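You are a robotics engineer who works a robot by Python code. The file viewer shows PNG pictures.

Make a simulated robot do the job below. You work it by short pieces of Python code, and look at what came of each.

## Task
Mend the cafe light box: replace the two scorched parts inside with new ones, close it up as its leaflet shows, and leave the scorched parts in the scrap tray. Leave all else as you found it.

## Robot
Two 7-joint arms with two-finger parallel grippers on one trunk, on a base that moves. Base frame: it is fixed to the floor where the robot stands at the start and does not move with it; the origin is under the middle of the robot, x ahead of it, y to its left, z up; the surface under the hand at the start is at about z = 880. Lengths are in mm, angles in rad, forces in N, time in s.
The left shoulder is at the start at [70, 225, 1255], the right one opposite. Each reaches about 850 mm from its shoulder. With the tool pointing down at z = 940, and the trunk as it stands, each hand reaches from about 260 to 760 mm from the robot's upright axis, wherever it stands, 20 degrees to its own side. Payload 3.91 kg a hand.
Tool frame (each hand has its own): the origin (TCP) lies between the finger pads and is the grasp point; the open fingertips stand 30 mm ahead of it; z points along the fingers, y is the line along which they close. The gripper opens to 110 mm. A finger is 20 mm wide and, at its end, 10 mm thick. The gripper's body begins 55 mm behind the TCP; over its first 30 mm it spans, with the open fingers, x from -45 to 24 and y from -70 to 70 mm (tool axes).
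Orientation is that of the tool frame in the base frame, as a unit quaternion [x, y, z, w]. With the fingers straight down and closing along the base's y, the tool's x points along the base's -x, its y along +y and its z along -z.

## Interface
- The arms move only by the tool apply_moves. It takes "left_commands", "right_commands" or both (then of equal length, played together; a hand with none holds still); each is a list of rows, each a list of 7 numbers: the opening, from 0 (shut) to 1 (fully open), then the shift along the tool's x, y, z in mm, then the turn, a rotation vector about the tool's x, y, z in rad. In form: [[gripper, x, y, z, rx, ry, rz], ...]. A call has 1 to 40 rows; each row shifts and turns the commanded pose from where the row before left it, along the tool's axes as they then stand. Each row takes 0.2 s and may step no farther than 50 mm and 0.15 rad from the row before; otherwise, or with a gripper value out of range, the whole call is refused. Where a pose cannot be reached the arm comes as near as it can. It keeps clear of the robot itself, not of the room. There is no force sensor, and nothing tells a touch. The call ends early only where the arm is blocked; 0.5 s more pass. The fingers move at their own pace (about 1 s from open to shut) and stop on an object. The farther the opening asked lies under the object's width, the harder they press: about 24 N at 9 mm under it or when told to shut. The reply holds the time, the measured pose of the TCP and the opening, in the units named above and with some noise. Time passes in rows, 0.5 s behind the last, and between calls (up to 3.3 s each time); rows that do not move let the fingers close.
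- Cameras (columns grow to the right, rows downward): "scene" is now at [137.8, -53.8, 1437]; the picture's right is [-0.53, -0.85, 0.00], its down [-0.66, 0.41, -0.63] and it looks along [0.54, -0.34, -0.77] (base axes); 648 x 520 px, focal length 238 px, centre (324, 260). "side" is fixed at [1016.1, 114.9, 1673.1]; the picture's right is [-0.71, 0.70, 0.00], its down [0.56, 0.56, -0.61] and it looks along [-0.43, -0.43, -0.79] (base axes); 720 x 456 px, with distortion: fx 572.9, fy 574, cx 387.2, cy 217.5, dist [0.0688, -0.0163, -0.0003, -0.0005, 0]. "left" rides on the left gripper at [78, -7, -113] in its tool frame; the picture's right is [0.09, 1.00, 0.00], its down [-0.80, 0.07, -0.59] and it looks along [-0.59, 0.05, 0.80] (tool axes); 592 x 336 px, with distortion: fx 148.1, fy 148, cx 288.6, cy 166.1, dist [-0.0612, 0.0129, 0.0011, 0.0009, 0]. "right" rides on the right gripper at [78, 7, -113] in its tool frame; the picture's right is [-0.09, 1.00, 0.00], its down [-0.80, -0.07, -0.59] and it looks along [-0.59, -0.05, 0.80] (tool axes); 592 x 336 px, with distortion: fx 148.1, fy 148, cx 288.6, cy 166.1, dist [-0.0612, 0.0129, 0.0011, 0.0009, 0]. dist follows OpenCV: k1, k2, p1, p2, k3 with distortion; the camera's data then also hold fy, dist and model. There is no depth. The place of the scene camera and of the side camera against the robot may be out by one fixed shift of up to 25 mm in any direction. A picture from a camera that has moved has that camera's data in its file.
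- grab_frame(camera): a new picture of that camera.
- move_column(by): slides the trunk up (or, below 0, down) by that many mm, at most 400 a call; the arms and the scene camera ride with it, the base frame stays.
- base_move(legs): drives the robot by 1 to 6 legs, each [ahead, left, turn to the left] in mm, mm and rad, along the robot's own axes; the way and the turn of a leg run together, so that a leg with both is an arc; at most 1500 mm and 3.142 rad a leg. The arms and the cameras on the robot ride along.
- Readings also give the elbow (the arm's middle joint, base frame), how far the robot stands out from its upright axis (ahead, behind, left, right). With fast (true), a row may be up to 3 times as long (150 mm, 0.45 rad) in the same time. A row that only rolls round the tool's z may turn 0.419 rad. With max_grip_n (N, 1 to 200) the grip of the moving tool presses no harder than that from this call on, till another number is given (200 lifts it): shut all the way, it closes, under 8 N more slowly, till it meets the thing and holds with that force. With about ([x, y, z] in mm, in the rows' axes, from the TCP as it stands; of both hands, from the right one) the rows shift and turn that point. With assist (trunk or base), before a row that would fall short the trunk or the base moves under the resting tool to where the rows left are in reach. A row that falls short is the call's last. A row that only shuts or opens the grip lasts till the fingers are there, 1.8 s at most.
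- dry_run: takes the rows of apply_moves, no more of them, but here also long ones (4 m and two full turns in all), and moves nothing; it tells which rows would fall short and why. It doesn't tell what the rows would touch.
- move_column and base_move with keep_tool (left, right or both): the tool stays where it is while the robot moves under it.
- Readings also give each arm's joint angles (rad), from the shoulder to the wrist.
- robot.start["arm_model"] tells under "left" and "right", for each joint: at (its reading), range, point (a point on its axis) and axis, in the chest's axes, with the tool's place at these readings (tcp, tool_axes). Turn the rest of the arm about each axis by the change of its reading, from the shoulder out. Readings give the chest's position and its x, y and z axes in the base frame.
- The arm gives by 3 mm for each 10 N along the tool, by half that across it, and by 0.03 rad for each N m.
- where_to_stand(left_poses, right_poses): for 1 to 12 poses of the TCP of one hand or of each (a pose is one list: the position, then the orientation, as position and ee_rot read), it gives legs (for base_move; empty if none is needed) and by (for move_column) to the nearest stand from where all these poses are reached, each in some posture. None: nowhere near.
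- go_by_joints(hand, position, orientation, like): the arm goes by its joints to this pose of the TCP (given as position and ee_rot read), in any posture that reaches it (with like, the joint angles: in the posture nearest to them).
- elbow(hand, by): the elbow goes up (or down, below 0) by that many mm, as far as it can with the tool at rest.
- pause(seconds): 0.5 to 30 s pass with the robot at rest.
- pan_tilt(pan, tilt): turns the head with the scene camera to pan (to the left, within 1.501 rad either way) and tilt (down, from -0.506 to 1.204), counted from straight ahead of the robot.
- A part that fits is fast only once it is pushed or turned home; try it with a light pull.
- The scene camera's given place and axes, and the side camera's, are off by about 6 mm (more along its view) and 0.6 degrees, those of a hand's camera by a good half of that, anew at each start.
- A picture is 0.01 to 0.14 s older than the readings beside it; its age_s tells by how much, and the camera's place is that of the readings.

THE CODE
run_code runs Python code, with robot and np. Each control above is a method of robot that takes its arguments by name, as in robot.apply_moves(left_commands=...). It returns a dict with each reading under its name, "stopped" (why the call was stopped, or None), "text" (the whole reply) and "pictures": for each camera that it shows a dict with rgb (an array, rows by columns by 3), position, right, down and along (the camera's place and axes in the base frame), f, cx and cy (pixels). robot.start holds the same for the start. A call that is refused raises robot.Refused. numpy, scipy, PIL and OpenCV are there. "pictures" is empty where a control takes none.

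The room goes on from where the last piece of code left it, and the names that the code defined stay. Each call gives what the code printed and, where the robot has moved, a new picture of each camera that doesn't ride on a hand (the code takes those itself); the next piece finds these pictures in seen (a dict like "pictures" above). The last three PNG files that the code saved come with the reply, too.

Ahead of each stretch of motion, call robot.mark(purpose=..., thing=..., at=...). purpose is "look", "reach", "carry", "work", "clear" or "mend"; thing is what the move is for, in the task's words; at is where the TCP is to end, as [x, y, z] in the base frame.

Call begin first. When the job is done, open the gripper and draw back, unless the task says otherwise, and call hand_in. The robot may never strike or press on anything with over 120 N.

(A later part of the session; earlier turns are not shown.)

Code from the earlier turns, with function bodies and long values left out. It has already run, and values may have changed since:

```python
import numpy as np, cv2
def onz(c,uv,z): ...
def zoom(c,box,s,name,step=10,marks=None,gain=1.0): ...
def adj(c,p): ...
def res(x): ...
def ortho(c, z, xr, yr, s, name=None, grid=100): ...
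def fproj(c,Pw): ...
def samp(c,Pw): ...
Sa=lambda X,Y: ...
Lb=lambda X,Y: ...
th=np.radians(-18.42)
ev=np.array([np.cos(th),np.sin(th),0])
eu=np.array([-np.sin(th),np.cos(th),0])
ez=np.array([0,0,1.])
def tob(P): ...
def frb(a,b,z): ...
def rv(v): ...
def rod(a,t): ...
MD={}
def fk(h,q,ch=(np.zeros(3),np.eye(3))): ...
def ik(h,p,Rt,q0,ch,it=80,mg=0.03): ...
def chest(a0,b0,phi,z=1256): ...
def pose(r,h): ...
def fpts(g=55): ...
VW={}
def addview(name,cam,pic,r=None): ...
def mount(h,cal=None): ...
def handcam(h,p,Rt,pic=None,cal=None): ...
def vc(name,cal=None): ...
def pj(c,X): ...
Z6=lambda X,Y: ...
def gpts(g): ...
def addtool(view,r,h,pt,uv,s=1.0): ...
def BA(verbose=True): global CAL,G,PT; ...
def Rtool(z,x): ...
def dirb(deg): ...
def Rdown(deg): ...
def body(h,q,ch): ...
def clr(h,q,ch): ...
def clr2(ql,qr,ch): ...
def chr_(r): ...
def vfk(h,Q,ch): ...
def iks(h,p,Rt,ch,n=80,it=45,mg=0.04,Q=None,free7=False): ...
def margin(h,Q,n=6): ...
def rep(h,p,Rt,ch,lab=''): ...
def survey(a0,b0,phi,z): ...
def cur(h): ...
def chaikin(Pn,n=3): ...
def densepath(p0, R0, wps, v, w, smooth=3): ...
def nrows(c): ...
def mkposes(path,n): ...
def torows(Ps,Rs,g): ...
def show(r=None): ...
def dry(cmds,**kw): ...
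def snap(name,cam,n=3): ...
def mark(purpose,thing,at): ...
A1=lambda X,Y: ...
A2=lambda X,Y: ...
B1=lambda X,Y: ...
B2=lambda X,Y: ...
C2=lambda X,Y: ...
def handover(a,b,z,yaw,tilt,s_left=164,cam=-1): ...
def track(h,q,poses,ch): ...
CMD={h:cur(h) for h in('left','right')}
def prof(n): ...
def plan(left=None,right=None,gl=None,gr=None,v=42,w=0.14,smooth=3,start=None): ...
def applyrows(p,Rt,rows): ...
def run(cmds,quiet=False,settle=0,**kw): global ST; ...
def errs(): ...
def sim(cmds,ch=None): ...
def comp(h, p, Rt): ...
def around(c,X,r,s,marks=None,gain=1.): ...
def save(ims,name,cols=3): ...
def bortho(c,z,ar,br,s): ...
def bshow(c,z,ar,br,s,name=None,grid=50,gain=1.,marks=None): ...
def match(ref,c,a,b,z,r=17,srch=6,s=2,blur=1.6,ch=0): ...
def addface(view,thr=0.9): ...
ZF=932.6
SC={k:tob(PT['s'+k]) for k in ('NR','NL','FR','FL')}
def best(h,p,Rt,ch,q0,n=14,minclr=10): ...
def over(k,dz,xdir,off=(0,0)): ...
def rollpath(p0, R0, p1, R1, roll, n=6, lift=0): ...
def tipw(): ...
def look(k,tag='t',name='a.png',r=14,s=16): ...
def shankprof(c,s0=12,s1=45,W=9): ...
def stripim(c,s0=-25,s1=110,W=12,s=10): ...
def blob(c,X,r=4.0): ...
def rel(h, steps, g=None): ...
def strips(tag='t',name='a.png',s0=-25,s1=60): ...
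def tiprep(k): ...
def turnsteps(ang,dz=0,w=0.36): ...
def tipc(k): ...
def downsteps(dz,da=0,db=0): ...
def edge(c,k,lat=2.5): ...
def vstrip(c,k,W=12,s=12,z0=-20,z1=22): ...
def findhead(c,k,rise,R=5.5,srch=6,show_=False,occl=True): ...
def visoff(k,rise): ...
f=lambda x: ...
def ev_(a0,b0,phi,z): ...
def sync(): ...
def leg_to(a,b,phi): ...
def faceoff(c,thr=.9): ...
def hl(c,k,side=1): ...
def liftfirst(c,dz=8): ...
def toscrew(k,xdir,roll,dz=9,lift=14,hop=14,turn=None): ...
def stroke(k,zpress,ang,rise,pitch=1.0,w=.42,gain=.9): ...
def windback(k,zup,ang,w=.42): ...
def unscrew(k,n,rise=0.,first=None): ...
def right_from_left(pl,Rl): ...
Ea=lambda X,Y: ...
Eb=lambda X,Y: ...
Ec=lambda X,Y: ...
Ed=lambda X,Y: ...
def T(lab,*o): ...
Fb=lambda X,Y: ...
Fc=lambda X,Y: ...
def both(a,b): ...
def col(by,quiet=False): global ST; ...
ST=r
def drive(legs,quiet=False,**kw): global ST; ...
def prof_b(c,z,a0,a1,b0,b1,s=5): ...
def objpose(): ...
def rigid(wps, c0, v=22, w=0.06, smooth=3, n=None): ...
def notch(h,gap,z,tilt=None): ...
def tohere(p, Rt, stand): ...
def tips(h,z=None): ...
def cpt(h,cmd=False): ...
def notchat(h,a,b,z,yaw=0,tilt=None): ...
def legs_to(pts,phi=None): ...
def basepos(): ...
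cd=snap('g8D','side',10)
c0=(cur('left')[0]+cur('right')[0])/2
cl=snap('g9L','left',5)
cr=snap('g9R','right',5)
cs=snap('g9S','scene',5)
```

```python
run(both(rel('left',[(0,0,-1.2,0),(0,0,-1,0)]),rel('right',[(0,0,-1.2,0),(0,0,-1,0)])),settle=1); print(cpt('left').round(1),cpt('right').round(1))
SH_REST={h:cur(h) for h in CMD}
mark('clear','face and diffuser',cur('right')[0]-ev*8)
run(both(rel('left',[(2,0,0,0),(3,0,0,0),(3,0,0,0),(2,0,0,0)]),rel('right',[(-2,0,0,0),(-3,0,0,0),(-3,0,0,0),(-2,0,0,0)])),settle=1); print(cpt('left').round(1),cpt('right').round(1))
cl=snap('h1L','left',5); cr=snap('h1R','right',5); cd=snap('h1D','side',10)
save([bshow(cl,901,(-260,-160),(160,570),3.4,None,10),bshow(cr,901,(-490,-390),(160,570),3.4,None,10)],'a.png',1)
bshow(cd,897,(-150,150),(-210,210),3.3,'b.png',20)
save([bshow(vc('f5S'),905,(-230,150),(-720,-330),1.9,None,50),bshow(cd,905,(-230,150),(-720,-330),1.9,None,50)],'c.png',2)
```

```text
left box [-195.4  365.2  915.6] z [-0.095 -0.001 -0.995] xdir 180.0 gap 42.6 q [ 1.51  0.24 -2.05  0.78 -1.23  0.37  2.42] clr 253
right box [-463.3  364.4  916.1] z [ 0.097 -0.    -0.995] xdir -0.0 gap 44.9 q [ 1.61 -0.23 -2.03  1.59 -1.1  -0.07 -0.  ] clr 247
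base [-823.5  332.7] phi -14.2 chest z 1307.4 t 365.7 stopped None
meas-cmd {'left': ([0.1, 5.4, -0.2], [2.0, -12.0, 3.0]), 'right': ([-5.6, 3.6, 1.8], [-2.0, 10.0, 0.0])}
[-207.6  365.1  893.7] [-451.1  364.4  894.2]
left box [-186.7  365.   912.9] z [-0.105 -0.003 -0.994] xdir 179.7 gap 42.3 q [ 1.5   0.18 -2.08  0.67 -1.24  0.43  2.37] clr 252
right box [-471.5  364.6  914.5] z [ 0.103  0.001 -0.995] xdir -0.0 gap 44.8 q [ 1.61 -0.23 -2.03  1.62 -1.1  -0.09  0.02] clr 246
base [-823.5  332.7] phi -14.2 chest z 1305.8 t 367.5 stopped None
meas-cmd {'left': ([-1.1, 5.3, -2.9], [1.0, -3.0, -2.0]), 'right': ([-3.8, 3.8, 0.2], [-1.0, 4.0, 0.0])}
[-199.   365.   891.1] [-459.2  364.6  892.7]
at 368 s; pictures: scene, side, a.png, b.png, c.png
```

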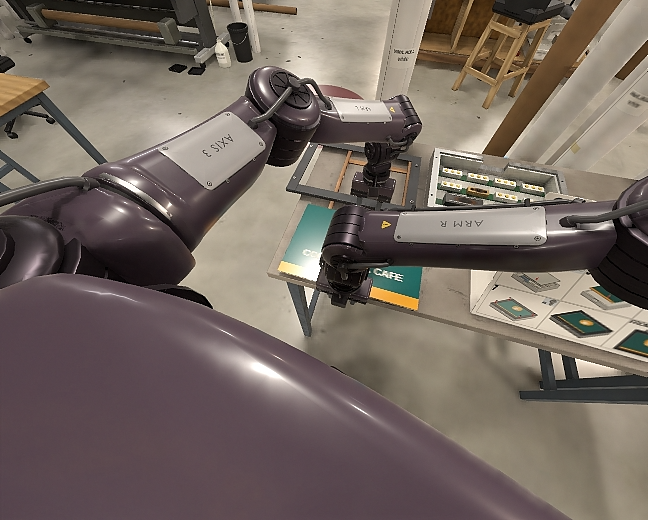

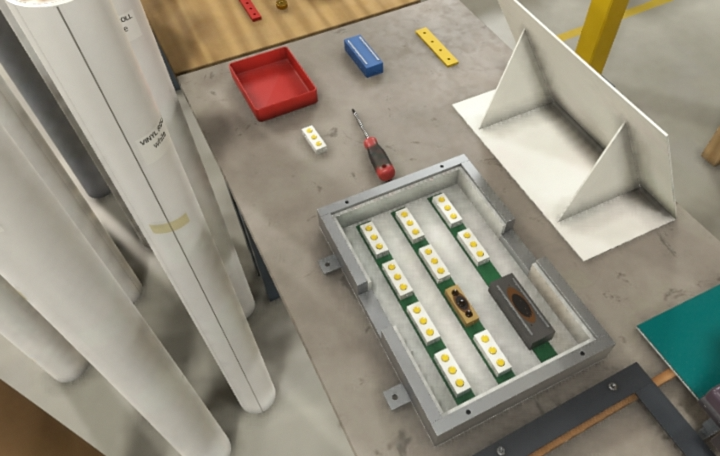

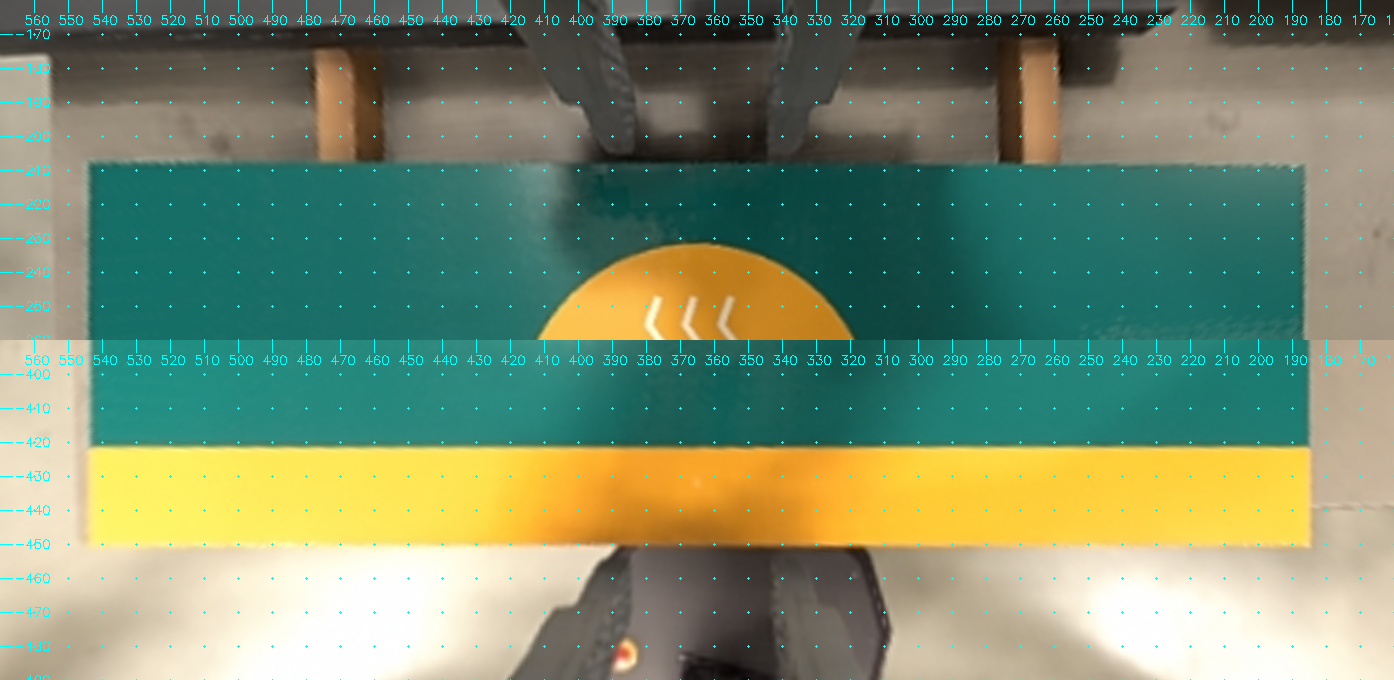

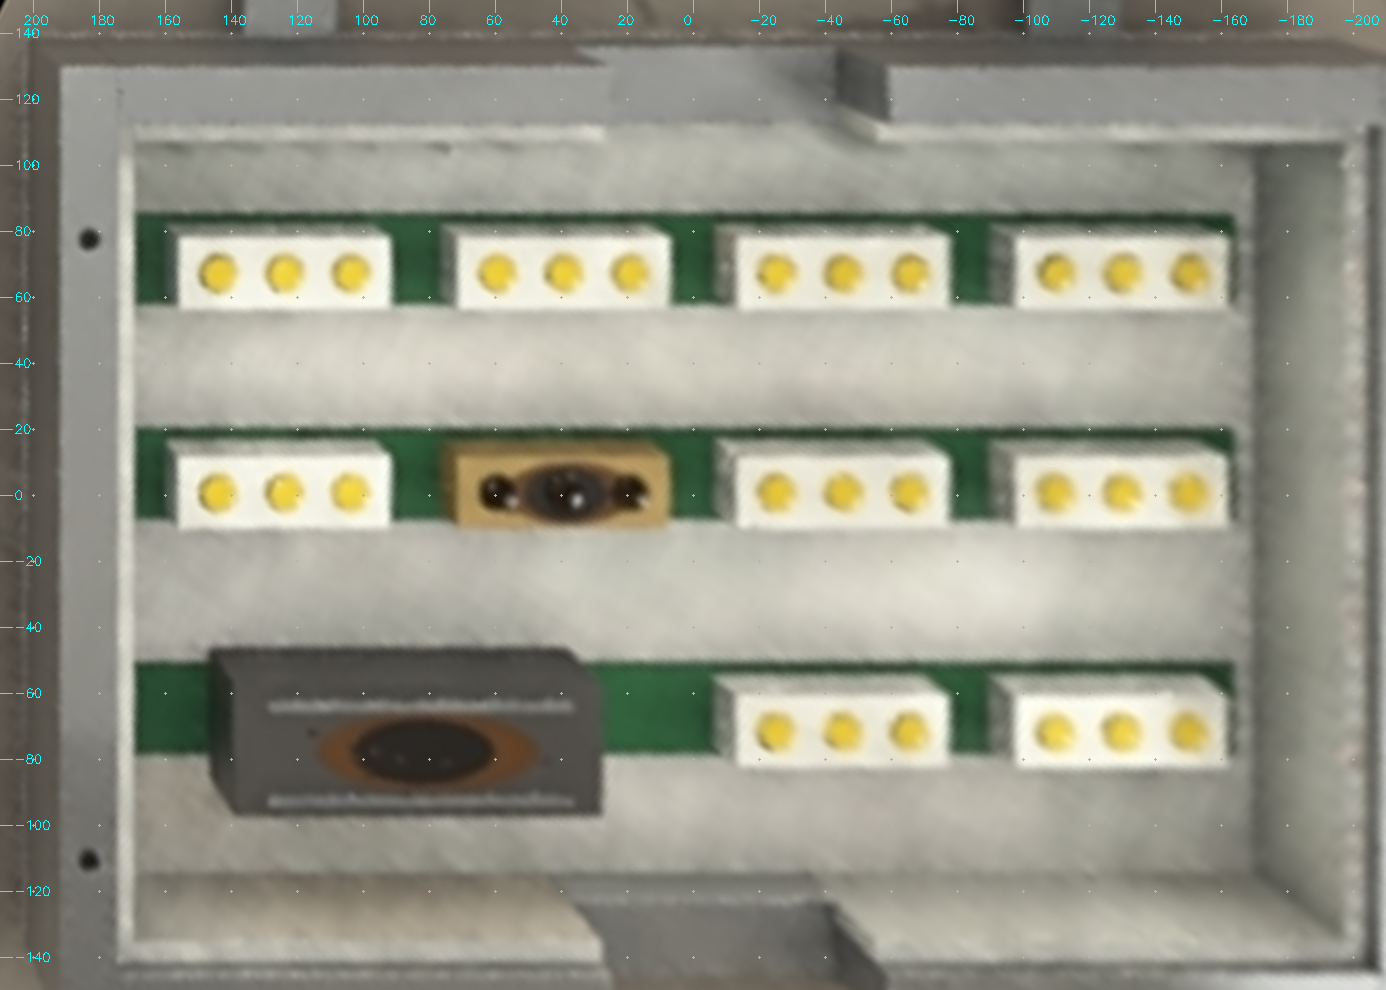

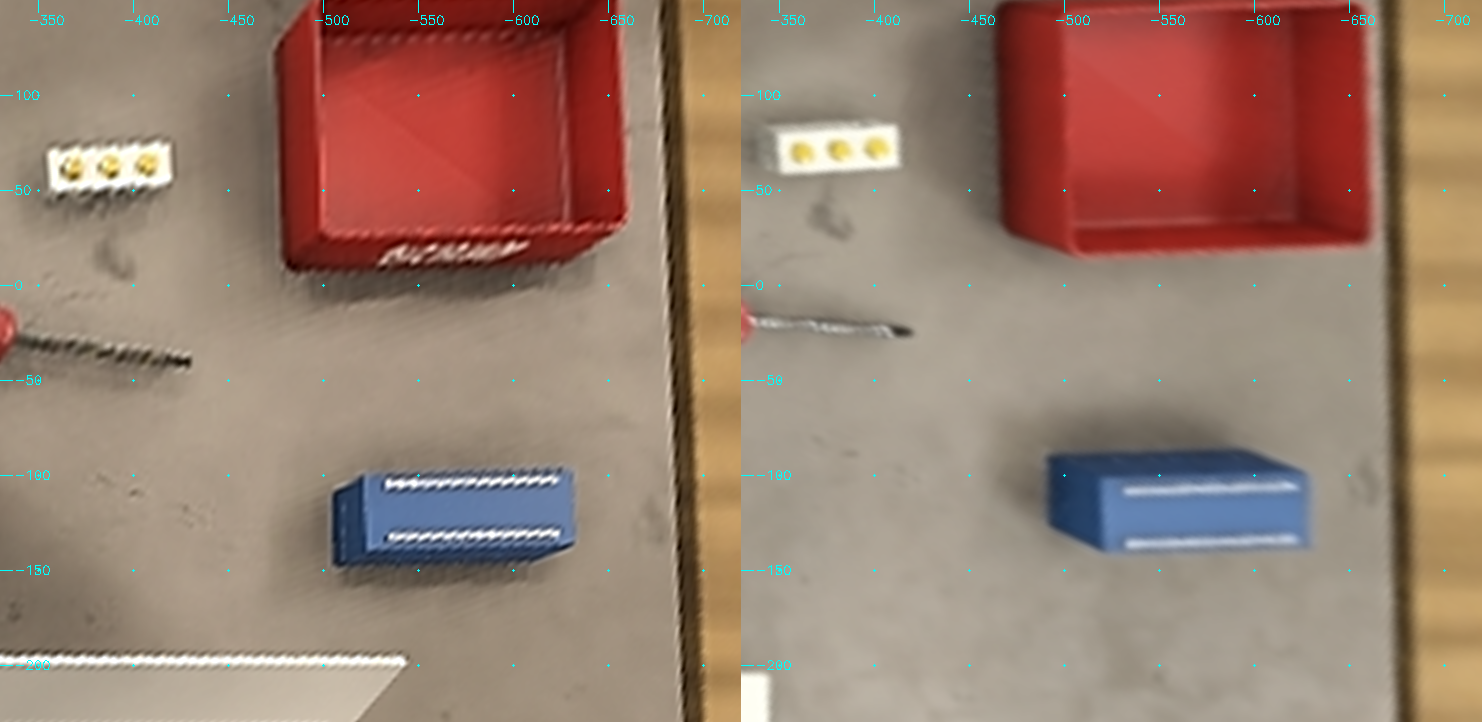

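```python
import inspect
show()
print(basepos())
```

```text
left box [-186.7  365.   912.9] z [-0.105 -0.003 -0.994] xdir 179.7 gap 42.3 q [ 1.5   0.18 -2.08  0.67 -1.24  0.43  2.37] clr 252
right box [-471.5  364.6  914.5] z [ 0.103  0.001 -0.995] xdir -0.0 gap 44.8 q [ 1.61 -0.23 -2.03  1.62 -1.1  -0.09  0.02] clr 246
base [-823.5  332.7] phi -14.2 chest z 1305.8 t 367.5 stopped None
[-823.487  332.749  -14.181]
at 368 s; pictures: none, as the robot has not moved
```

```python
cd=snap('i0D','side',6); cs=snap('i0S','scene',4)
bshow(cd,897,(-160,160),(-220,220),2.5,'a.png',gain=1.3)
bshow(cd,897,(-200,200),(-680,-300),2.5,'b.png',gain=1.3)
save([cd['rgb'],cs['rgb']],'c.png',2)
```

```text
Traceback (most recent call last):
  File "code82", line 4, in <module>
    save([cd['rgb'],cs['rgb']],'c.png',2)
    ~~~~^^^^^^^^^^^^^^^^^^^^^^^^^^^^^^^^^
  File "code22", line 16, in save
    Image.fromarray(np.vstack([np.hstack(ims[i:i+cols]) for i in range(0,len(ims),cols)])).save(name)
                               ~~~~~~~~~^^^^^^^^^^^^^^^
ValueError: all the input array dimensions except for the concatenation axis must match exactly, but along dimension 0, the array at index 0 has size 456 and the array at index 1 has size 520
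at 368 s; pictures: a.png, b.png
```

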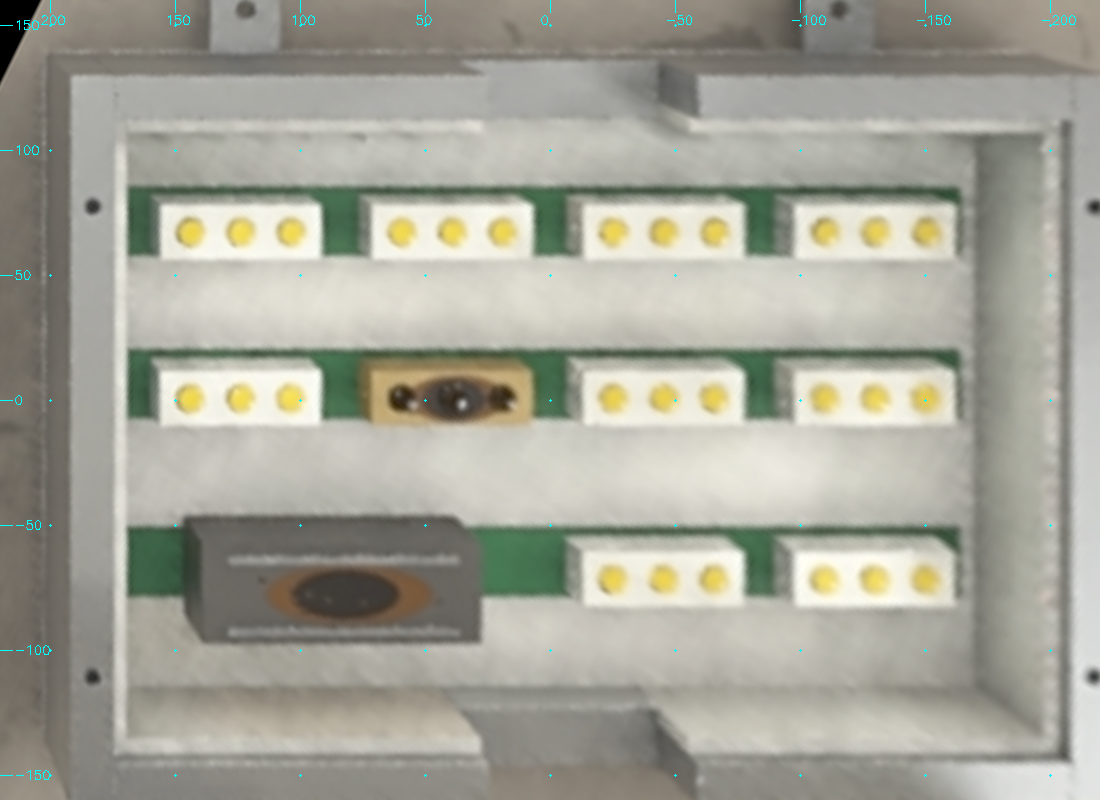

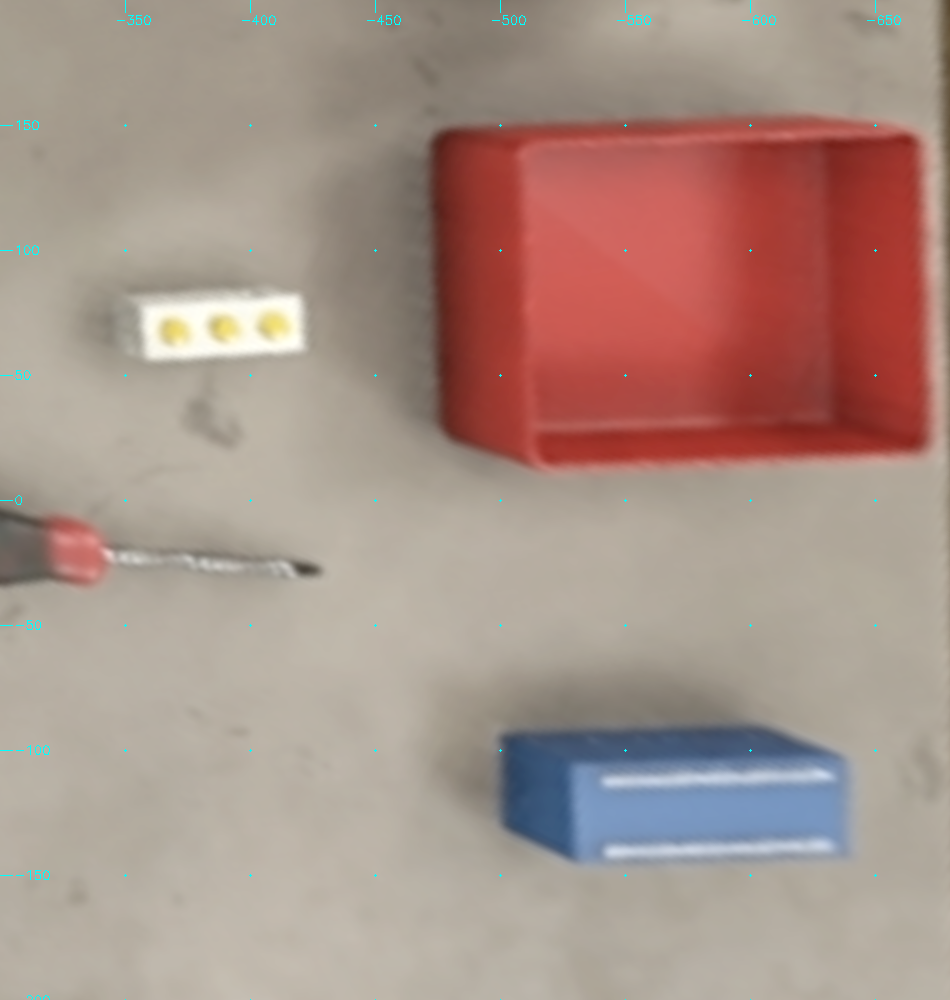

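```python
qR=np.array(ST['right_joint angles']); qL=np.array(ST['left_joint angles'])
print(MD['right']['rng'].round(2), MD['left']['rng'].round(2))
tg={'oldD':(-68,88,912),'oldL':(4,40,912),'tray':(80,-555,960),'newD':(-118,-570,912),'newL':(68,-392,908)}
def ev_st(h,a0,b0,phi,z,names,xd):
    ch=chest(a0,b0,np.radians(phi),z); out=[]
    for n in names:
        p=frb(*tg[n]); Q=iks(h,p,Rdown(xd),ch,n=40,it=35,free7=True)
        Q=Q[(Q[:,1]<1.57)] if len(Q) else Q
        if not len(Q): out.append((n,None)); continue
        c=np.array([clr(h,q,ch) for q in Q]); mg=margin(h,Q); i=np.argmax(np.minimum(mg,c/100)); out.append((n,round(mg[i],2),int(c[i]),Q[i].round(1).tolist()))
    return out
import time; t0=time.time()
for st in [(-505,-88,-10,1380),(-505,-200,0,1380),(-505,-200,10,1380),(-505,-130,0,1380),(-505,-130,10,1340),(-505,-250,10,1340)]:
    print(st)
    for o in ev_st('right',*st,list(tg),90): print('    ',o)
print(time.time()-t0)
```

```text
[[-1.15  2.97]
 [-0.4   2.57]
 [-2.57  2.57]
 [ 0.03  2.51]
 [-1.47  1.47]
 [-2.01  2.01]
 [-3.    3.  ]] [[-1.15  2.97]
 [-0.4   2.57]
 [-2.57  2.57]
 [ 0.03  2.51]
 [-1.47  1.47]
 [-2.01  2.01]
 [-3.    3.  ]]
(-505, -88, -10, 1380)
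     ('oldD', None)
     ('oldL', None)
     ('tray', np.float64(0.43), 46, [0.9, 0.3, 0.1, 0.5, -0.5, -1.4, 1.6])
     ('newD', np.float64(0.51), 178, [1.4, 1.0, -2.0, 1.4, -1.0, 0.0, 3.3])
     ('newL', np.float64(0.36), 99, [1.3, 0.1, -2.0, 0.4, -1.1, 0.3, -2.9])
(-505, -200, 0, 1380)
     ('oldD', None)
     ('oldL', None)
     ('tray', np.float64(0.4), 199, [1.5, 0.6, -2.1, 0.9, -1.1, 0.3, -2.8])
     ('newD', np.float64(0.46), 186, [1.2, 1.2, -1.8, 1.7, -1.0, -0.2, 3.6])
     ('newL', np.float64(0.34), 151, [1.3, 0.4, -1.8, 0.9, -1.1, 0.0, -2.6])
(-505, -200, 10, 1380)
     ('oldD', None)
     ('oldL', None)
     ('tray', np.float64(0.35), 193, [1.4, 1.0, -1.9, 1.1, -1.1, 0.1, 3.5])
     ('newD', np.float64(0.58), 186, [1.1, 1.5, -1.8, 1.8, -0.9, -0.2, 3.6])
     ('newL', np.float64(0.49), 171, [1.4, 0.7, -2.1, 1.2, -1.0, 0.1, 3.9])
(-505, -130, 0, 1380)
     ('oldD', None)
     ('oldL', None)
     ('tray', np.float64(0.38), 169, [1.5, 0.6, -2.2, 0.7, -1.0, 0.4, -2.9])
     ('newD', np.float64(0.54), 186, [1.3, 1.3, -2.0, 1.6, -0.9, -0.1, 3.4])
     ('newL', np.float64(0.46), 145, [1.4, 0.5, -2.0, 0.9, -1.0, 0.2, -2.6])
(-505, -130, 10, 1340)
     ('oldD', np.float64(0.05), 61, [1.2, -0.3, -1.5, 0.6, -1.4, -0.3, -2.0])
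     ('oldL', np.float64(0.11), 76, [1.2, -0.3, -1.6, 0.5, -1.3, -0.2, -2.2])
     ('tray', np.float64(0.28), 141, [1.5, 1.0, -1.9, 1.0, -1.2, 0.2, 3.3])
     ('newD', np.float64(0.28), 147, [1.7, 0.2, 2.3, 1.8, 0.8, 0.0, 4.5])
     ('newL', np.float64(0.44), 131, [1.5, 0.8, -2.1, 1.3, -1.0, 0.1, -2.5])
(-505, -250, 10, 1340)
     ('oldD', None)
     ('oldL', None)
     ('tray', np.float64(0.37), 186, [1.7, 0.9, -2.1, 1.3, -1.1, 0.2, 3.7])
     ('newD', np.float64(0.44), 186, [1.3, 1.5, -1.9, 2.0, -1.0, -0.2, -2.5])
     ('newL', np.float64(0.37), 161, [1.4, 0.6, -2.0, 1.3, -1.1, 0.0, 4.0])
1.5327248573303223
at 368 s; pictures: none, as the robot has not moved
```

```python
def ev2(h,a0,b0,phi,z,P,Rt,q0):
    ch=chest(a0,b0,np.radians(phi),z); m=MD[h]
    Q=np.array(q0)+np.random.default_rng(2).normal(0,.35,(16,7)); Q=np.clip(Q,m['rng'][:,0]+.05,m['rng'][:,1]-.05)
    Q=iks(h,P,Rt,ch,Q=Q,it=30,free7=True); Q=Q[np.sign(Q[:,2])==np.sign(q0[2])] if len(Q) else Q
    if not len(Q): return -1,0,None
    mg=margin(h,Q); i=mg.argmax(); return mg[i],clr(h,Q[i],ch),Q[i]
q0=[1.4,0.4,-2,1,-1.1,0.1,0]
res=[]
for b0 in (-150,-100,-50,0,50):
  for phi in (0,10,20,30):
    for z in (1300,1350,1400):
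        r=[ev2('right',-508,b0,phi,z,frb(*tg[n]),Rdown(90),q0) for n in tg]
        res.append((min(x[0] for x in r),b0,phi,z,[round(float(x[0]),2) for x in r],[int(x[1]) for x in r]))
res.sort(key=lambda x:-x[0])
for r in res[:15]: print(r)
```

```text
(np.float64(0.3776635418171814), 0, 30, 1300, [0.41, 0.38, 0.43, 0.5, 0.38], [97, 98, 101, 108, 94])
(np.float64(0.34979122927249406), -50, 20, 1400, [0.35, 0.37, 0.47, 0.8, 0.58], [143, 149, 171, 170, 166])
(np.float64(0.34626227620129724), -150, 30, 1350, [0.42, 0.35, 0.36, 0.58, 0.44], [135, 140, 146, 154, 133])
(np.float64(0.3460651467734057), -100, 30, 1400, [0.35, 0.36, 0.54, 0.65, 0.6], [143, 158, 185, 180, 174])
(np.float64(0.34382945208287197), -50, 20, 1350, [0.43, 0.34, 0.36, 0.73, 0.46], [136, 140, 134, 164, 128])
(np.float64(0.34356639260691946), -150, 30, 1400, [0.34, 0.37, 0.52, 0.72, 0.57], [135, 155, 188, 186, 175])
(np.float64(0.33917969862562125), -100, 20, 1350, [0.37, 0.35, 0.34, 0.73, 0.44], [132, 136, 141, 166, 132])
(np.float64(0.33672029346633314), -100, 30, 1350, [0.42, 0.34, 0.37, 0.58, 0.47], [140, 142, 142, 155, 134])
(np.float64(0.3306819245178758), 0, 20, 1400, [0.33, 0.37, 0.37, 0.75, 0.56], [148, 149, 152, 150, 164])
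(np.float64(0.32936022867317716), -50, 30, 1400, [0.33, 0.36, 0.56, 0.56, 0.64], [148, 158, 177, 166, 175])
(np.float64(0.3180249622638258), 0, 20, 1350, [0.4, 0.32, 0.4, 0.76, 0.47], [139, 143, 126, 146, 128])
(np.float64(0.3177149341099281), 0, 30, 1400, [0.32, 0.37, 0.49, 0.44, 0.68], [148, 158, 165, 147, 175])
(np.float64(0.3123615441370098), -50, 30, 1350, [0.4, 0.31, 0.39, 0.6, 0.5], [141, 143, 139, 154, 136])
(np.float64(0.3109344324874681), 0, 30, 1350, [0.39, 0.31, 0.38, 0.54, 0.53], [141, 143, 135, 142, 137])
(np.float64(0.3060838741443688), -100, 20, 1400, [0.31, 0.36, 0.5, 0.83, 0.57], [134, 146, 181, 185, 168])
at 368 s; pictures: none, as the robot has not moved
```

```python
STAND_P=(-512,-60,20)
def simdrive(legs,q,ch0,n=12):
    x,y,hd=ST['robot x, y, heading']; z=ch0[0][2]; out=[]
    for l in legs:
        for s in np.linspace(0,1,n)[1:]:
            t=l[2]*s; V=np.eye(2) if abs(t)<1e-4 else np.array([[np.sin(t),-(1-np.cos(t))],[1-np.cos(t),np.sin(t)]])/t
            d=rv([0,0,hd])[:2,:2]@V@(np.array(l[:2])*s); X=np.array([x+d[0],y+d[1],0]); ab=tob(X)
            ch=chest(ab[0],ab[1],hd+t-th,z)
            out.append((ab[:2].round().tolist(),round(np.degrees(hd+t-th)),{h:(int(clr(h,q[h],ch)),tob(fk(h,q[h],ch)[0]).round().tolist()) for h in q},int(np.hypot(ab[0]+415,ab[1]-535))))
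        x,y,hd=X[0],X[1],hd+l[2]
    for o in out: print(o)
ch1=(chr_(ST)[0]+ez*55,chr_(ST)[1])
pR,RR_=tohere(frb(-68,80,1030),Rdown(-90),STAND_P)
print(tob(pR))
st={h:(CMD[h][0]+ez*55,CMD[h][1]) for h in CMD}
c1=plan(left=[(st['left'][0]+ez*90,None)],right=[(st['right'][0]+ez*50,None),(pR,RR_)],gr=0.5,start=st)
q={}
for h in CMD:
    qq=np.array(ST[h+'_joint angles'])
    for p_,R_ in applyrows(*st[h],c1[h+'_commands']): qq,e,_=ik(h,p_,R_,qq,ch1,it=20,mg=0.0)
    q[h]=qq; print(h,qq.round(2),e)
print(len(c1['left_commands']),clr2(q['left'],q['right'],ch1))
lg=leg_to(*STAND_P); print(lg); simdrive([lg],q,ch1)
```

```text
[-377.528  199.121 1030.   ]
left [ 1.66  0.21 -2.05  0.75 -1.39  0.47  2.36] 0.0019521169443695427
right [ 1.54  0.27 -1.75  1.52 -1.38 -0.02  1.6 ] 0.014557862505655085
20 123.7668787766747
[295.51365130070326, -414.1670468089669, 0.5965762021815103]
([-806.0, 290.0], -11, {'left': (239, [-166.0, 350.0, 1064.0]), 'right': (71, [-348.0, 178.0, 1032.0])}, 460)
([-785.0, 249.0], -8, {'left': (241, [-150.0, 343.0, 1064.0]), 'right': (54, [-323.0, 162.0, 1032.0])}, 468)
([-763.0, 208.0], -5, {'left': (246, [-134.0, 337.0, 1064.0]), 'right': (38, [-296.0, 147.0, 1032.0])}, 477)
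([-738.0, 169.0], -2, {'left': (248, [-117.0, 332.0, 1064.0]), 'right': (9, [-269.0, 133.0, 1032.0])}, 488)
([-711.0, 131.0], 1, {'left': (245, [-100.0, 327.0, 1064.0]), 'right': (-18, [-241.0, 121.0, 1032.0])}, 500)
([-683.0, 95.0], 4, {'left': (246, [-83.0, 324.0, 1064.0]), 'right': (-1, [-212.0, 110.0, 1032.0])}, 514)
([-652.0, 60.0], 8, {'left': (248, [-65.0, 321.0, 1064.0]), 'right': (32, [-183.0, 101.0, 1032.0])}, 530)
([-619.0, 28.0], 11, {'left': (253, [-48.0, 320.0, 1064.0]), 'right': (51, [-153.0, 93.0, 1032.0])}, 547)
([-585.0, -4.0], 14, {'left': (261, [-30.0, 319.0, 1064.0]), 'right': (71, [-123.0, 87.0, 1032.0])}, 564)
([-549.0, -33.0], 17, {'left': (270, [-13.0, 320.0, 1064.0]), 'right': (97, [-93.0, 83.0, 1032.0])}, 583)
([-512.0, -60.0], 20, {'left': (265, [5.0, 321.0, 1064.0]), 'right': (125, [-63.0, 80.0, 1032.0])}, 602)
at 368 s; pictures: none, as the robot has not moved
```

```python
def trial(by,tgt,upl=60):
    ch1=(chr_(ST)[0]+ez*by,chr_(ST)[1])
    pR,RR_=tohere(frb(*tgt),Rdown(-90),STAND_P)
    st={h:(CMD[h][0]+ez*by,CMD[h][1]) for h in CMD}
    c1=plan(left=[(st['left'][0]+ez*upl+eu*30,None)],right=[(pR,RR_)],gr=0.5,start=st)
    q={}
    for h in CMD:
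        qq=np.array(ST[h+'_joint angles'])
        for p_,R_ in applyrows(*st[h],c1[h+'_commands']): qq,e,_=ik(h,p_,R_,qq,ch1,it=20,mg=0.0)
        q[h]=qq; print(h,qq.round(2),e)
    print(tob(pR),len(c1['left_commands']),clr2(q['left'],q['right'],ch1))
    simdrive([leg_to(*STAND_P)],q,ch1,n=8)
trial(90,(-10,100,1070))
trial(90,(10,100,1090))
```

```text
left [ 1.62  0.29 -2.04  0.81 -1.34  0.42  2.36] 0.005851161822833616
right [ 1.55  0.17 -1.75  1.22 -1.39  0.04  1.4 ] 0.02165860913125405
[-318.31   183.081 1070.   ] 19 127.85606193155672
([-794.0, 266.0], -9, {'left': (267, [-160.0, 376.0, 1069.0]), 'right': (49, [-273.0, 158.0, 1072.0])}, 464)
([-759.0, 202.0], -4, {'left': (270, [-136.0, 366.0, 1069.0]), 'right': (19, [-231.0, 139.0, 1072.0])}, 478)
([-719.0, 142.0], 0, {'left': (272, [-112.0, 357.0, 1069.0]), 'right': (36, [-188.0, 124.0, 1072.0])}, 497)
([-674.0, 85.0], 5, {'left': (269, [-88.0, 351.0, 1069.0]), 'right': (68, [-143.0, 112.0, 1072.0])}, 519)
([-624.0, 32.0], 10, {'left': (271, [-63.0, 347.0, 1069.0]), 'right': (99, [-97.0, 104.0, 1072.0])}, 544)
([-570.0, -16.0], 15, {'left': (278, [-37.0, 346.0, 1069.0]), 'right': (139, [-51.0, 100.0, 1072.0])}, 572)
([-512.0, -60.0], 20, {'left': (290, [-12.0, 346.0, 1069.0]), 'right': (182, [-5.0, 100.0, 1072.0])}, 602)
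left [ 1.62  0.29 -2.04  0.81 -1.34  0.42  2.36] 0.005851161822833616
right [ 1.59  0.15 -1.75  1.15 -1.41  0.09  1.34] 0.028783835614821642
[-301.765  171.845 1090.   ] 19 128.19308984576972
([-794.0, 266.0], -9, {'left': (267, [-160.0, 376.0, 1069.0]), 'right': (50, [-256.0, 148.0, 1093.0])}, 464)
([-759.0, 202.0], -4, {'left': (270, [-136.0, 366.0, 1069.0]), 'right': (39, [-213.0, 131.0, 1093.0])}, 478)
([-719.0, 142.0], 0, {'left': (272, [-112.0, 357.0, 1069.0]), 'right': (63, [-169.0, 117.0, 1093.0])}, 497)
([-674.0, 85.0], 5, {'left': (269, [-88.0, 351.0, 1069.0]), 'right': (83, [-124.0, 107.0, 1093.0])}, 519)
([-624.0, 32.0], 10, {'left': (271, [-63.0, 347.0, 1069.0]), 'right': (118, [-78.0, 101.0, 1093.0])}, 544)
([-570.0, -16.0], 15, {'left': (278, [-37.0, 346.0, 1069.0]), 'right': (159, [-31.0, 99.0, 1093.0])}, 572)
([-512.0, -60.0], 20, {'left': (290, [-12.0, 346.0, 1069.0]), 'right': (190, [15.0, 100.0, 1093.0])}, 602)
at 368 s; pictures: none, as the robot has not moved
```

```python
def legs3(pts):
    x,y,hd=ST['robot x, y, heading']; out=[]
    for a,b,phi in pts:
        T_=frb(a,b,0); t=th+np.radians(phi)-hd; d=rv([0,0,-hd])@np.array([T_[0]-x,T_[1]-y,0])
        V=np.eye(2) if abs(t)<1e-4 else np.array([[np.sin(t),-(1-np.cos(t))],[1-np.cos(t),np.sin(t)]])/t
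        l=np.linalg.solve(V,d[:2]); out.append([float(l[0]),float(l[1]),float(t)]); x,y,hd=T_[0],T_[1],hd+t
    return out
def trial(by,tgt,pts,upl=60):
    ch1=(chr_(ST)[0]+ez*by,chr_(ST)[1])
    pR,RR_=tohere(frb(*tgt),Rdown(-90),STAND_P)
    st={h:(CMD[h][0]+ez*by,CMD[h][1]) for h in CMD}
    c1=plan(left=[(st['left'][0]+ez*upl+eu*30,None)],right=[(pR,RR_)],gr=0.5,start=st)
    q={}
    for h in CMD:
        qq=np.array(ST[h+'_joint angles'])
        for p_,R_ in applyrows(*st[h],c1[h+'_commands']): qq,e,_=ik(h,p_,R_,qq,ch1,it=20,mg=0.0)
        q[h]=qq; print(h,qq.round(2),e)
    print(tob(pR),len(c1['left_commands']),clr2(q['left'],q['right'],ch1))
    simdrive(legs3(pts),q,ch1,n=6); return c1
c1=trial(70,(-60,70,1030),[(-620,180,10),STAND_P])
```

```text
left [ 1.62  0.29 -2.04  0.81 -1.34  0.42  2.36] 0.0058511618228030545
right [ 1.51  0.29 -1.76  1.51 -1.36 -0.05  1.56] 0.012808770965335285
[-376.528  186.354 1030.   ] 19 159.7640546154054
([-788.0, 296.0], -9, {'left': (296, [-153.0, 404.0, 1049.0]), 'right': (76, [-326.0, 185.0, 1032.0])}, 443)
([-750.0, 261.0], -5, {'left': (326, [-127.0, 423.0, 1049.0]), 'right': (49, [-280.0, 190.0, 1032.0])}, 432)
([-709.0, 231.0], 0, {'left': (356, [-102.0, 445.0, 1049.0]), 'right': (37, [-234.0, 199.0, 1032.0])}, 423)
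([-666.0, 203.0], 5, {'left': (379, [-78.0, 468.0, 1049.0]), 'right': (62, [-190.0, 212.0, 1032.0])}, 415)
([-620.0, 180.0], 10, {'left': (405, [-57.0, 493.0, 1049.0]), 'right': (106, [-147.0, 229.0, 1032.0])}, 409)
([-602.0, 131.0], 12, {'left': (377, [-50.0, 463.0, 1049.0]), 'right': (103, [-131.0, 196.0, 1032.0])}, 445)
([-582.0, 82.0], 14, {'left': (351, [-42.0, 433.0, 1049.0]), 'right': (112, [-113.0, 164.0, 1032.0])}, 482)
([-560.0, 34.0], 16, {'left': (327, [-33.0, 404.0, 1049.0]), 'right': (115, [-95.0, 132.0, 1032.0])}, 521)
([-537.0, -14.0], 18, {'left': (306, [-23.0, 375.0, 1049.0]), 'right': (118, [-75.0, 101.0, 1032.0])}, 561)
([-512.0, -60.0], 20, {'left': (279, [-12.0, 346.0, 1049.0]), 'right': (131, [-55.0, 70.0, 1032.0])}, 602)
at 368 s; pictures: none, as the robot has not moved
```

```python
pts=[(-650,220,12),STAND_P]
import io,contextlib
c1=trial(70,(-60,70,1030),pts)
mark('clear','face and diffuser',cur('right')[0]+ez*70)
col(70)
```

```text
left [ 1.62  0.29 -2.04  0.81 -1.34  0.42  2.36] 0.0058511618228030545
right [ 1.51  0.29 -1.76  1.51 -1.36 -0.05  1.56] 0.012808770965335285
[-376.528  186.354 1030.   ] 19 159.7640546154054
([-793.0, 304.0], -9, {'left': (306, [-159.0, 417.0, 1049.0]), 'right': (88, [-330.0, 197.0, 1032.0])}, 443)
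([-760.0, 278.0], -4, {'left': (345, [-139.0, 449.0, 1049.0]), 'right': (71, [-289.0, 214.0, 1032.0])}, 430)
([-725.0, 255.0], 2, {'left': (385, [-123.0, 482.0, 1049.0]), 'right': (72, [-250.0, 234.0, 1032.0])}, 417)
([-689.0, 236.0], 7, {'left': (418, [-109.0, 517.0, 1049.0]), 'right': (96, [-213.0, 258.0, 1032.0])}, 405)
([-650.0, 220.0], 12, {'left': (449, [-98.0, 552.0, 1049.0]), 'right': (134, [-179.0, 285.0, 1032.0])}, 393)
([-626.0, 163.0], 14, {'left': (410, [-83.0, 510.0, 1049.0]), 'right': (111, [-156.0, 241.0, 1032.0])}, 427)
([-600.0, 106.0], 15, {'left': (374, [-67.0, 468.0, 1049.0]), 'right': (106, [-133.0, 197.0, 1032.0])}, 467)
([-572.0, 50.0], 17, {'left': (340, [-50.0, 427.0, 1049.0]), 'right': (119, [-108.0, 154.0, 1032.0])}, 510)
([-543.0, -6.0], 18, {'left': (311, [-32.0, 386.0, 1049.0]), 'right': (116, [-82.0, 112.0, 1032.0])}, 555)
([-512.0, -60.0], 20, {'left': (279, [-12.0, 346.0, 1049.0]), 'right': (131, [-55.0, 70.0, 1032.0])}, 602)
left box [-186.1  365.6  982.7] z [-0.107 -0.003 -0.994] xdir 179.7 gap 42.3 q [ 1.5   0.19 -2.1   0.68 -1.23  0.44  2.38] clr 257
right box [-473.3  365.4  985.7] z [ 0.103  0.001 -0.995] xdir -0.0 gap 44.8 q [ 1.61 -0.23 -2.03  1.62 -1.1  -0.09  0.03] clr 275
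base [-823.6  332.7] phi -14.2 chest z 1376.3 t 369.0 stopped None
meas-cmd {'left': ([-0.6, 5.9, -3.1], [0.0, -1.0, -2.0]), 'right': ([-5.5, 4.6, 1.4], [-1.0, 4.0, 0.0])}
at 369 s; pictures: scene, side
```

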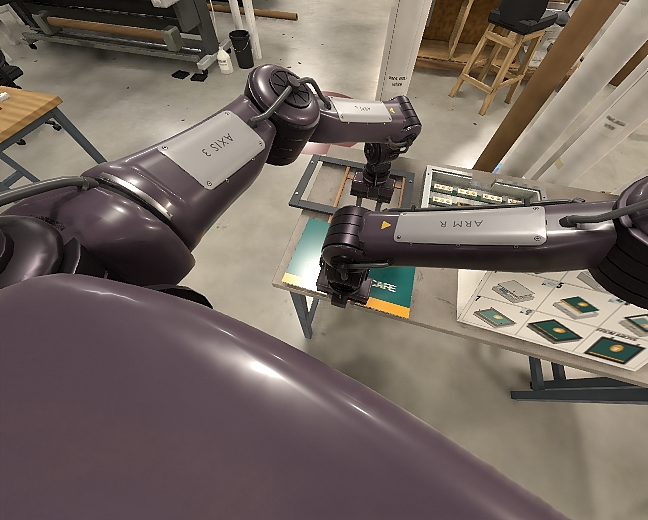

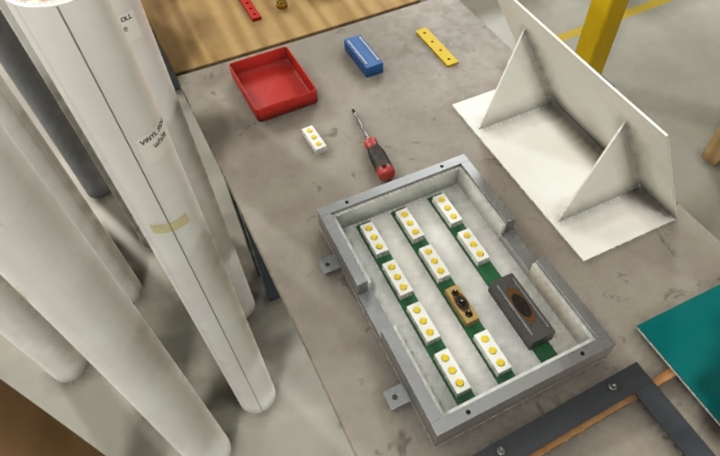

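```python
sync()
pR,RR_=tohere(frb(-60,70,1030),Rdown(-90),STAND_P)
c1=plan(left=[(CMD['left'][0]+ez*70+eu*15,None)],right=[(pR,RR_)],gr=0.5)
if dry(c1):
    mark('reach','scorched driver',frb(-60,70,1030))
    run(c1)
    drive(legs3(pts))
    ST=robot.pan_tilt(pan=-0.3,tilt=1.0)
```

```text
19 rows: every row is in reach
left box [-187.2  379.8 1054.3] z [-0.105 -0.003 -0.994] xdir 179.7 gap 42.3 q [ 1.61  0.3  -2.03  0.85 -1.32  0.4   2.39] clr 262
right box [-375.6  185.8 1028.9] z [ 0.002  0.001 -1.   ] xdir -124.2 gap 54.7 q [ 1.57  0.26 -1.9   1.53 -1.24  0.01  1.61] clr 89
base [-823.5  332.7] phi -14.2 chest z 1393.2 t 373.0 stopped None
meas-cmd {'left': ([-1.0, -0.8, 1.6], [0.0, -2.0, -0.0]), 'right': ([1.0, -0.5, -1.1], [1.0, -2.0, -1.0])}
left box [  -9.5  331.2 1054.9] z [-0.089 -0.059 -0.994] xdir -146.3 gap 42.3 q [ 1.61  0.3  -2.03  0.86 -1.32  0.4   2.39] clr 275
right box [ -58.5   64.7 1029.6] z [ 0.001  0.002 -1.   ] xdir -90.3 gap 54.7 q [ 1.57  0.26 -1.9   1.53 -1.24  0.01  1.61] clr 124
base [-520.1  -60.7] phi 19.5 chest z 1393.0 t 377.3 stopped None
meas-cmd {'left': ([6.5, -1.0, 2.2], [3.0, 2.0, 6.0]), 'right': ([8.5, -0.2, -0.4], [2.0, -1.0, 4.0])}
at 379 s; pictures: scene, side
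```

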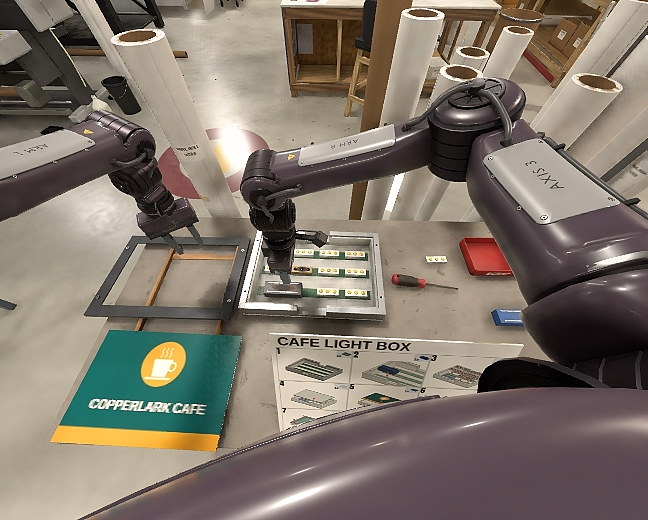

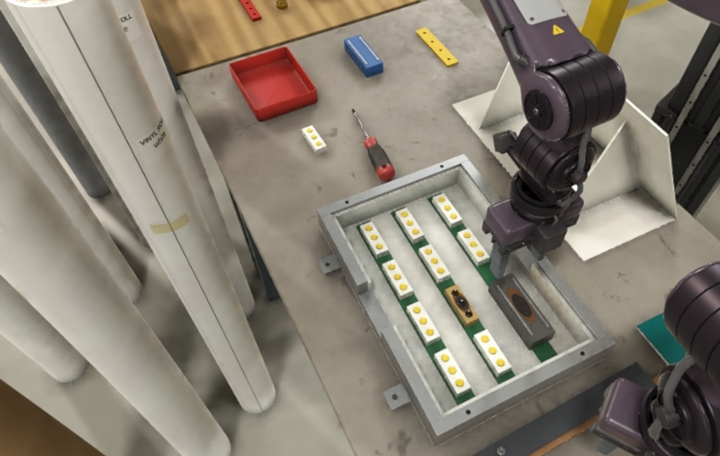

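```python
sync()
c=snap('i1R','right',5); cd=snap('i1D','side',5)
zoom(c,(130,40,460,336),3.3,'a.png',step=20,marks=[pj(c,frb(*tob(SC[k])[:2],ZF)) for k in SC] if len(SC['NL'])==3 and abs(SC['NL'][0])>300 else None,gain=1.2)
print(SC)
bshow(c,913,(-150,110),(-60,220),3.5,'b.png',gain=1.2,grid=20)
for n,v in VW.items():
    if v['cam']=='scene': print(n,end=' ')
```

```text
{'NR': array([ -92.424, -190.617,  939.82 ]), 'NL': array([-92.057, 191.952, 939.933]), 'FR': array([  87.507, -190.839,  939.42 ]), 'FL': array([ 87.3  , 191.547, 939.508])}
S S6 n1S n2S n3S n4S n5S n6S kS n7S n8S r1S r2S r3S f4S f5S f6S f7S f9S g0S g2S g7S g8S g9S i0S
at 379 s; pictures: a.png, b.png
```

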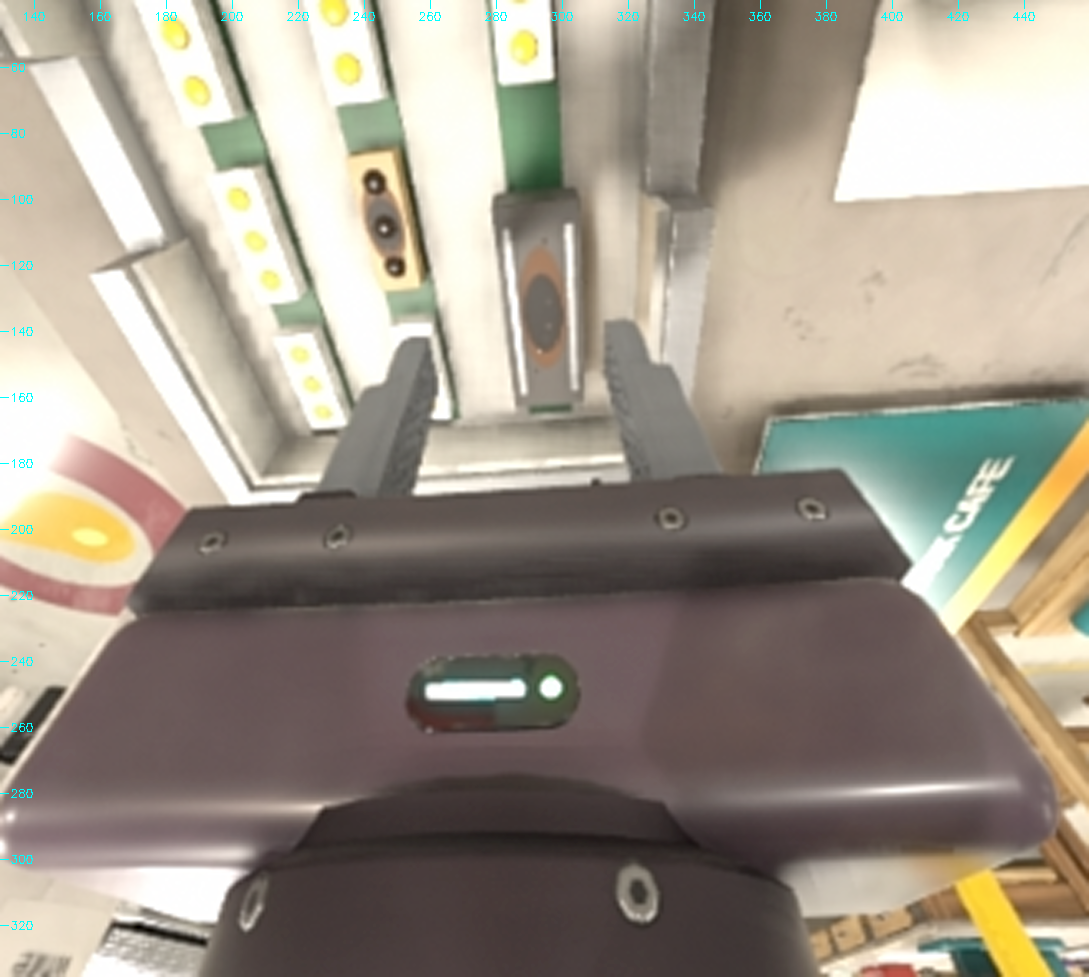

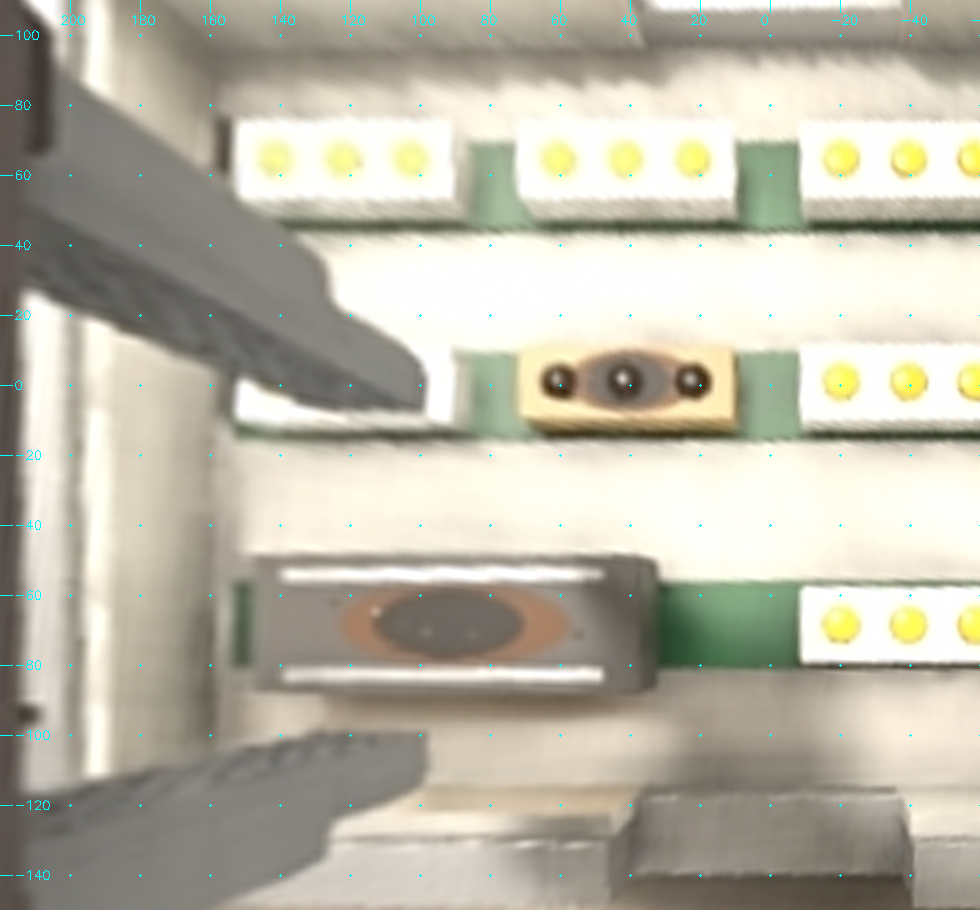

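```python
def pair(names,z,ar,br,s,name,grid=10,gain=1.2,marks=None,cols=1):
    save([bshow(vc(n),z,ar,br,s,None,grid=grid,gain=gain,marks=marks) for n in names],name,cols)
pair(['i1R','i1D'],918.5,(-100,-36),(20,160),7,'a.png')
pair(['i1R','i1D'],901,(-25,30),(-25,105),8,'b.png')
print(tob(vc('i1R')['position']),tob(vc('i1D')['position']))
```

```text
[ -68.614  -13.716 1142.674] [ 288.841  370.313 1666.712]
at 379 s; pictures: a.png, b.png
```

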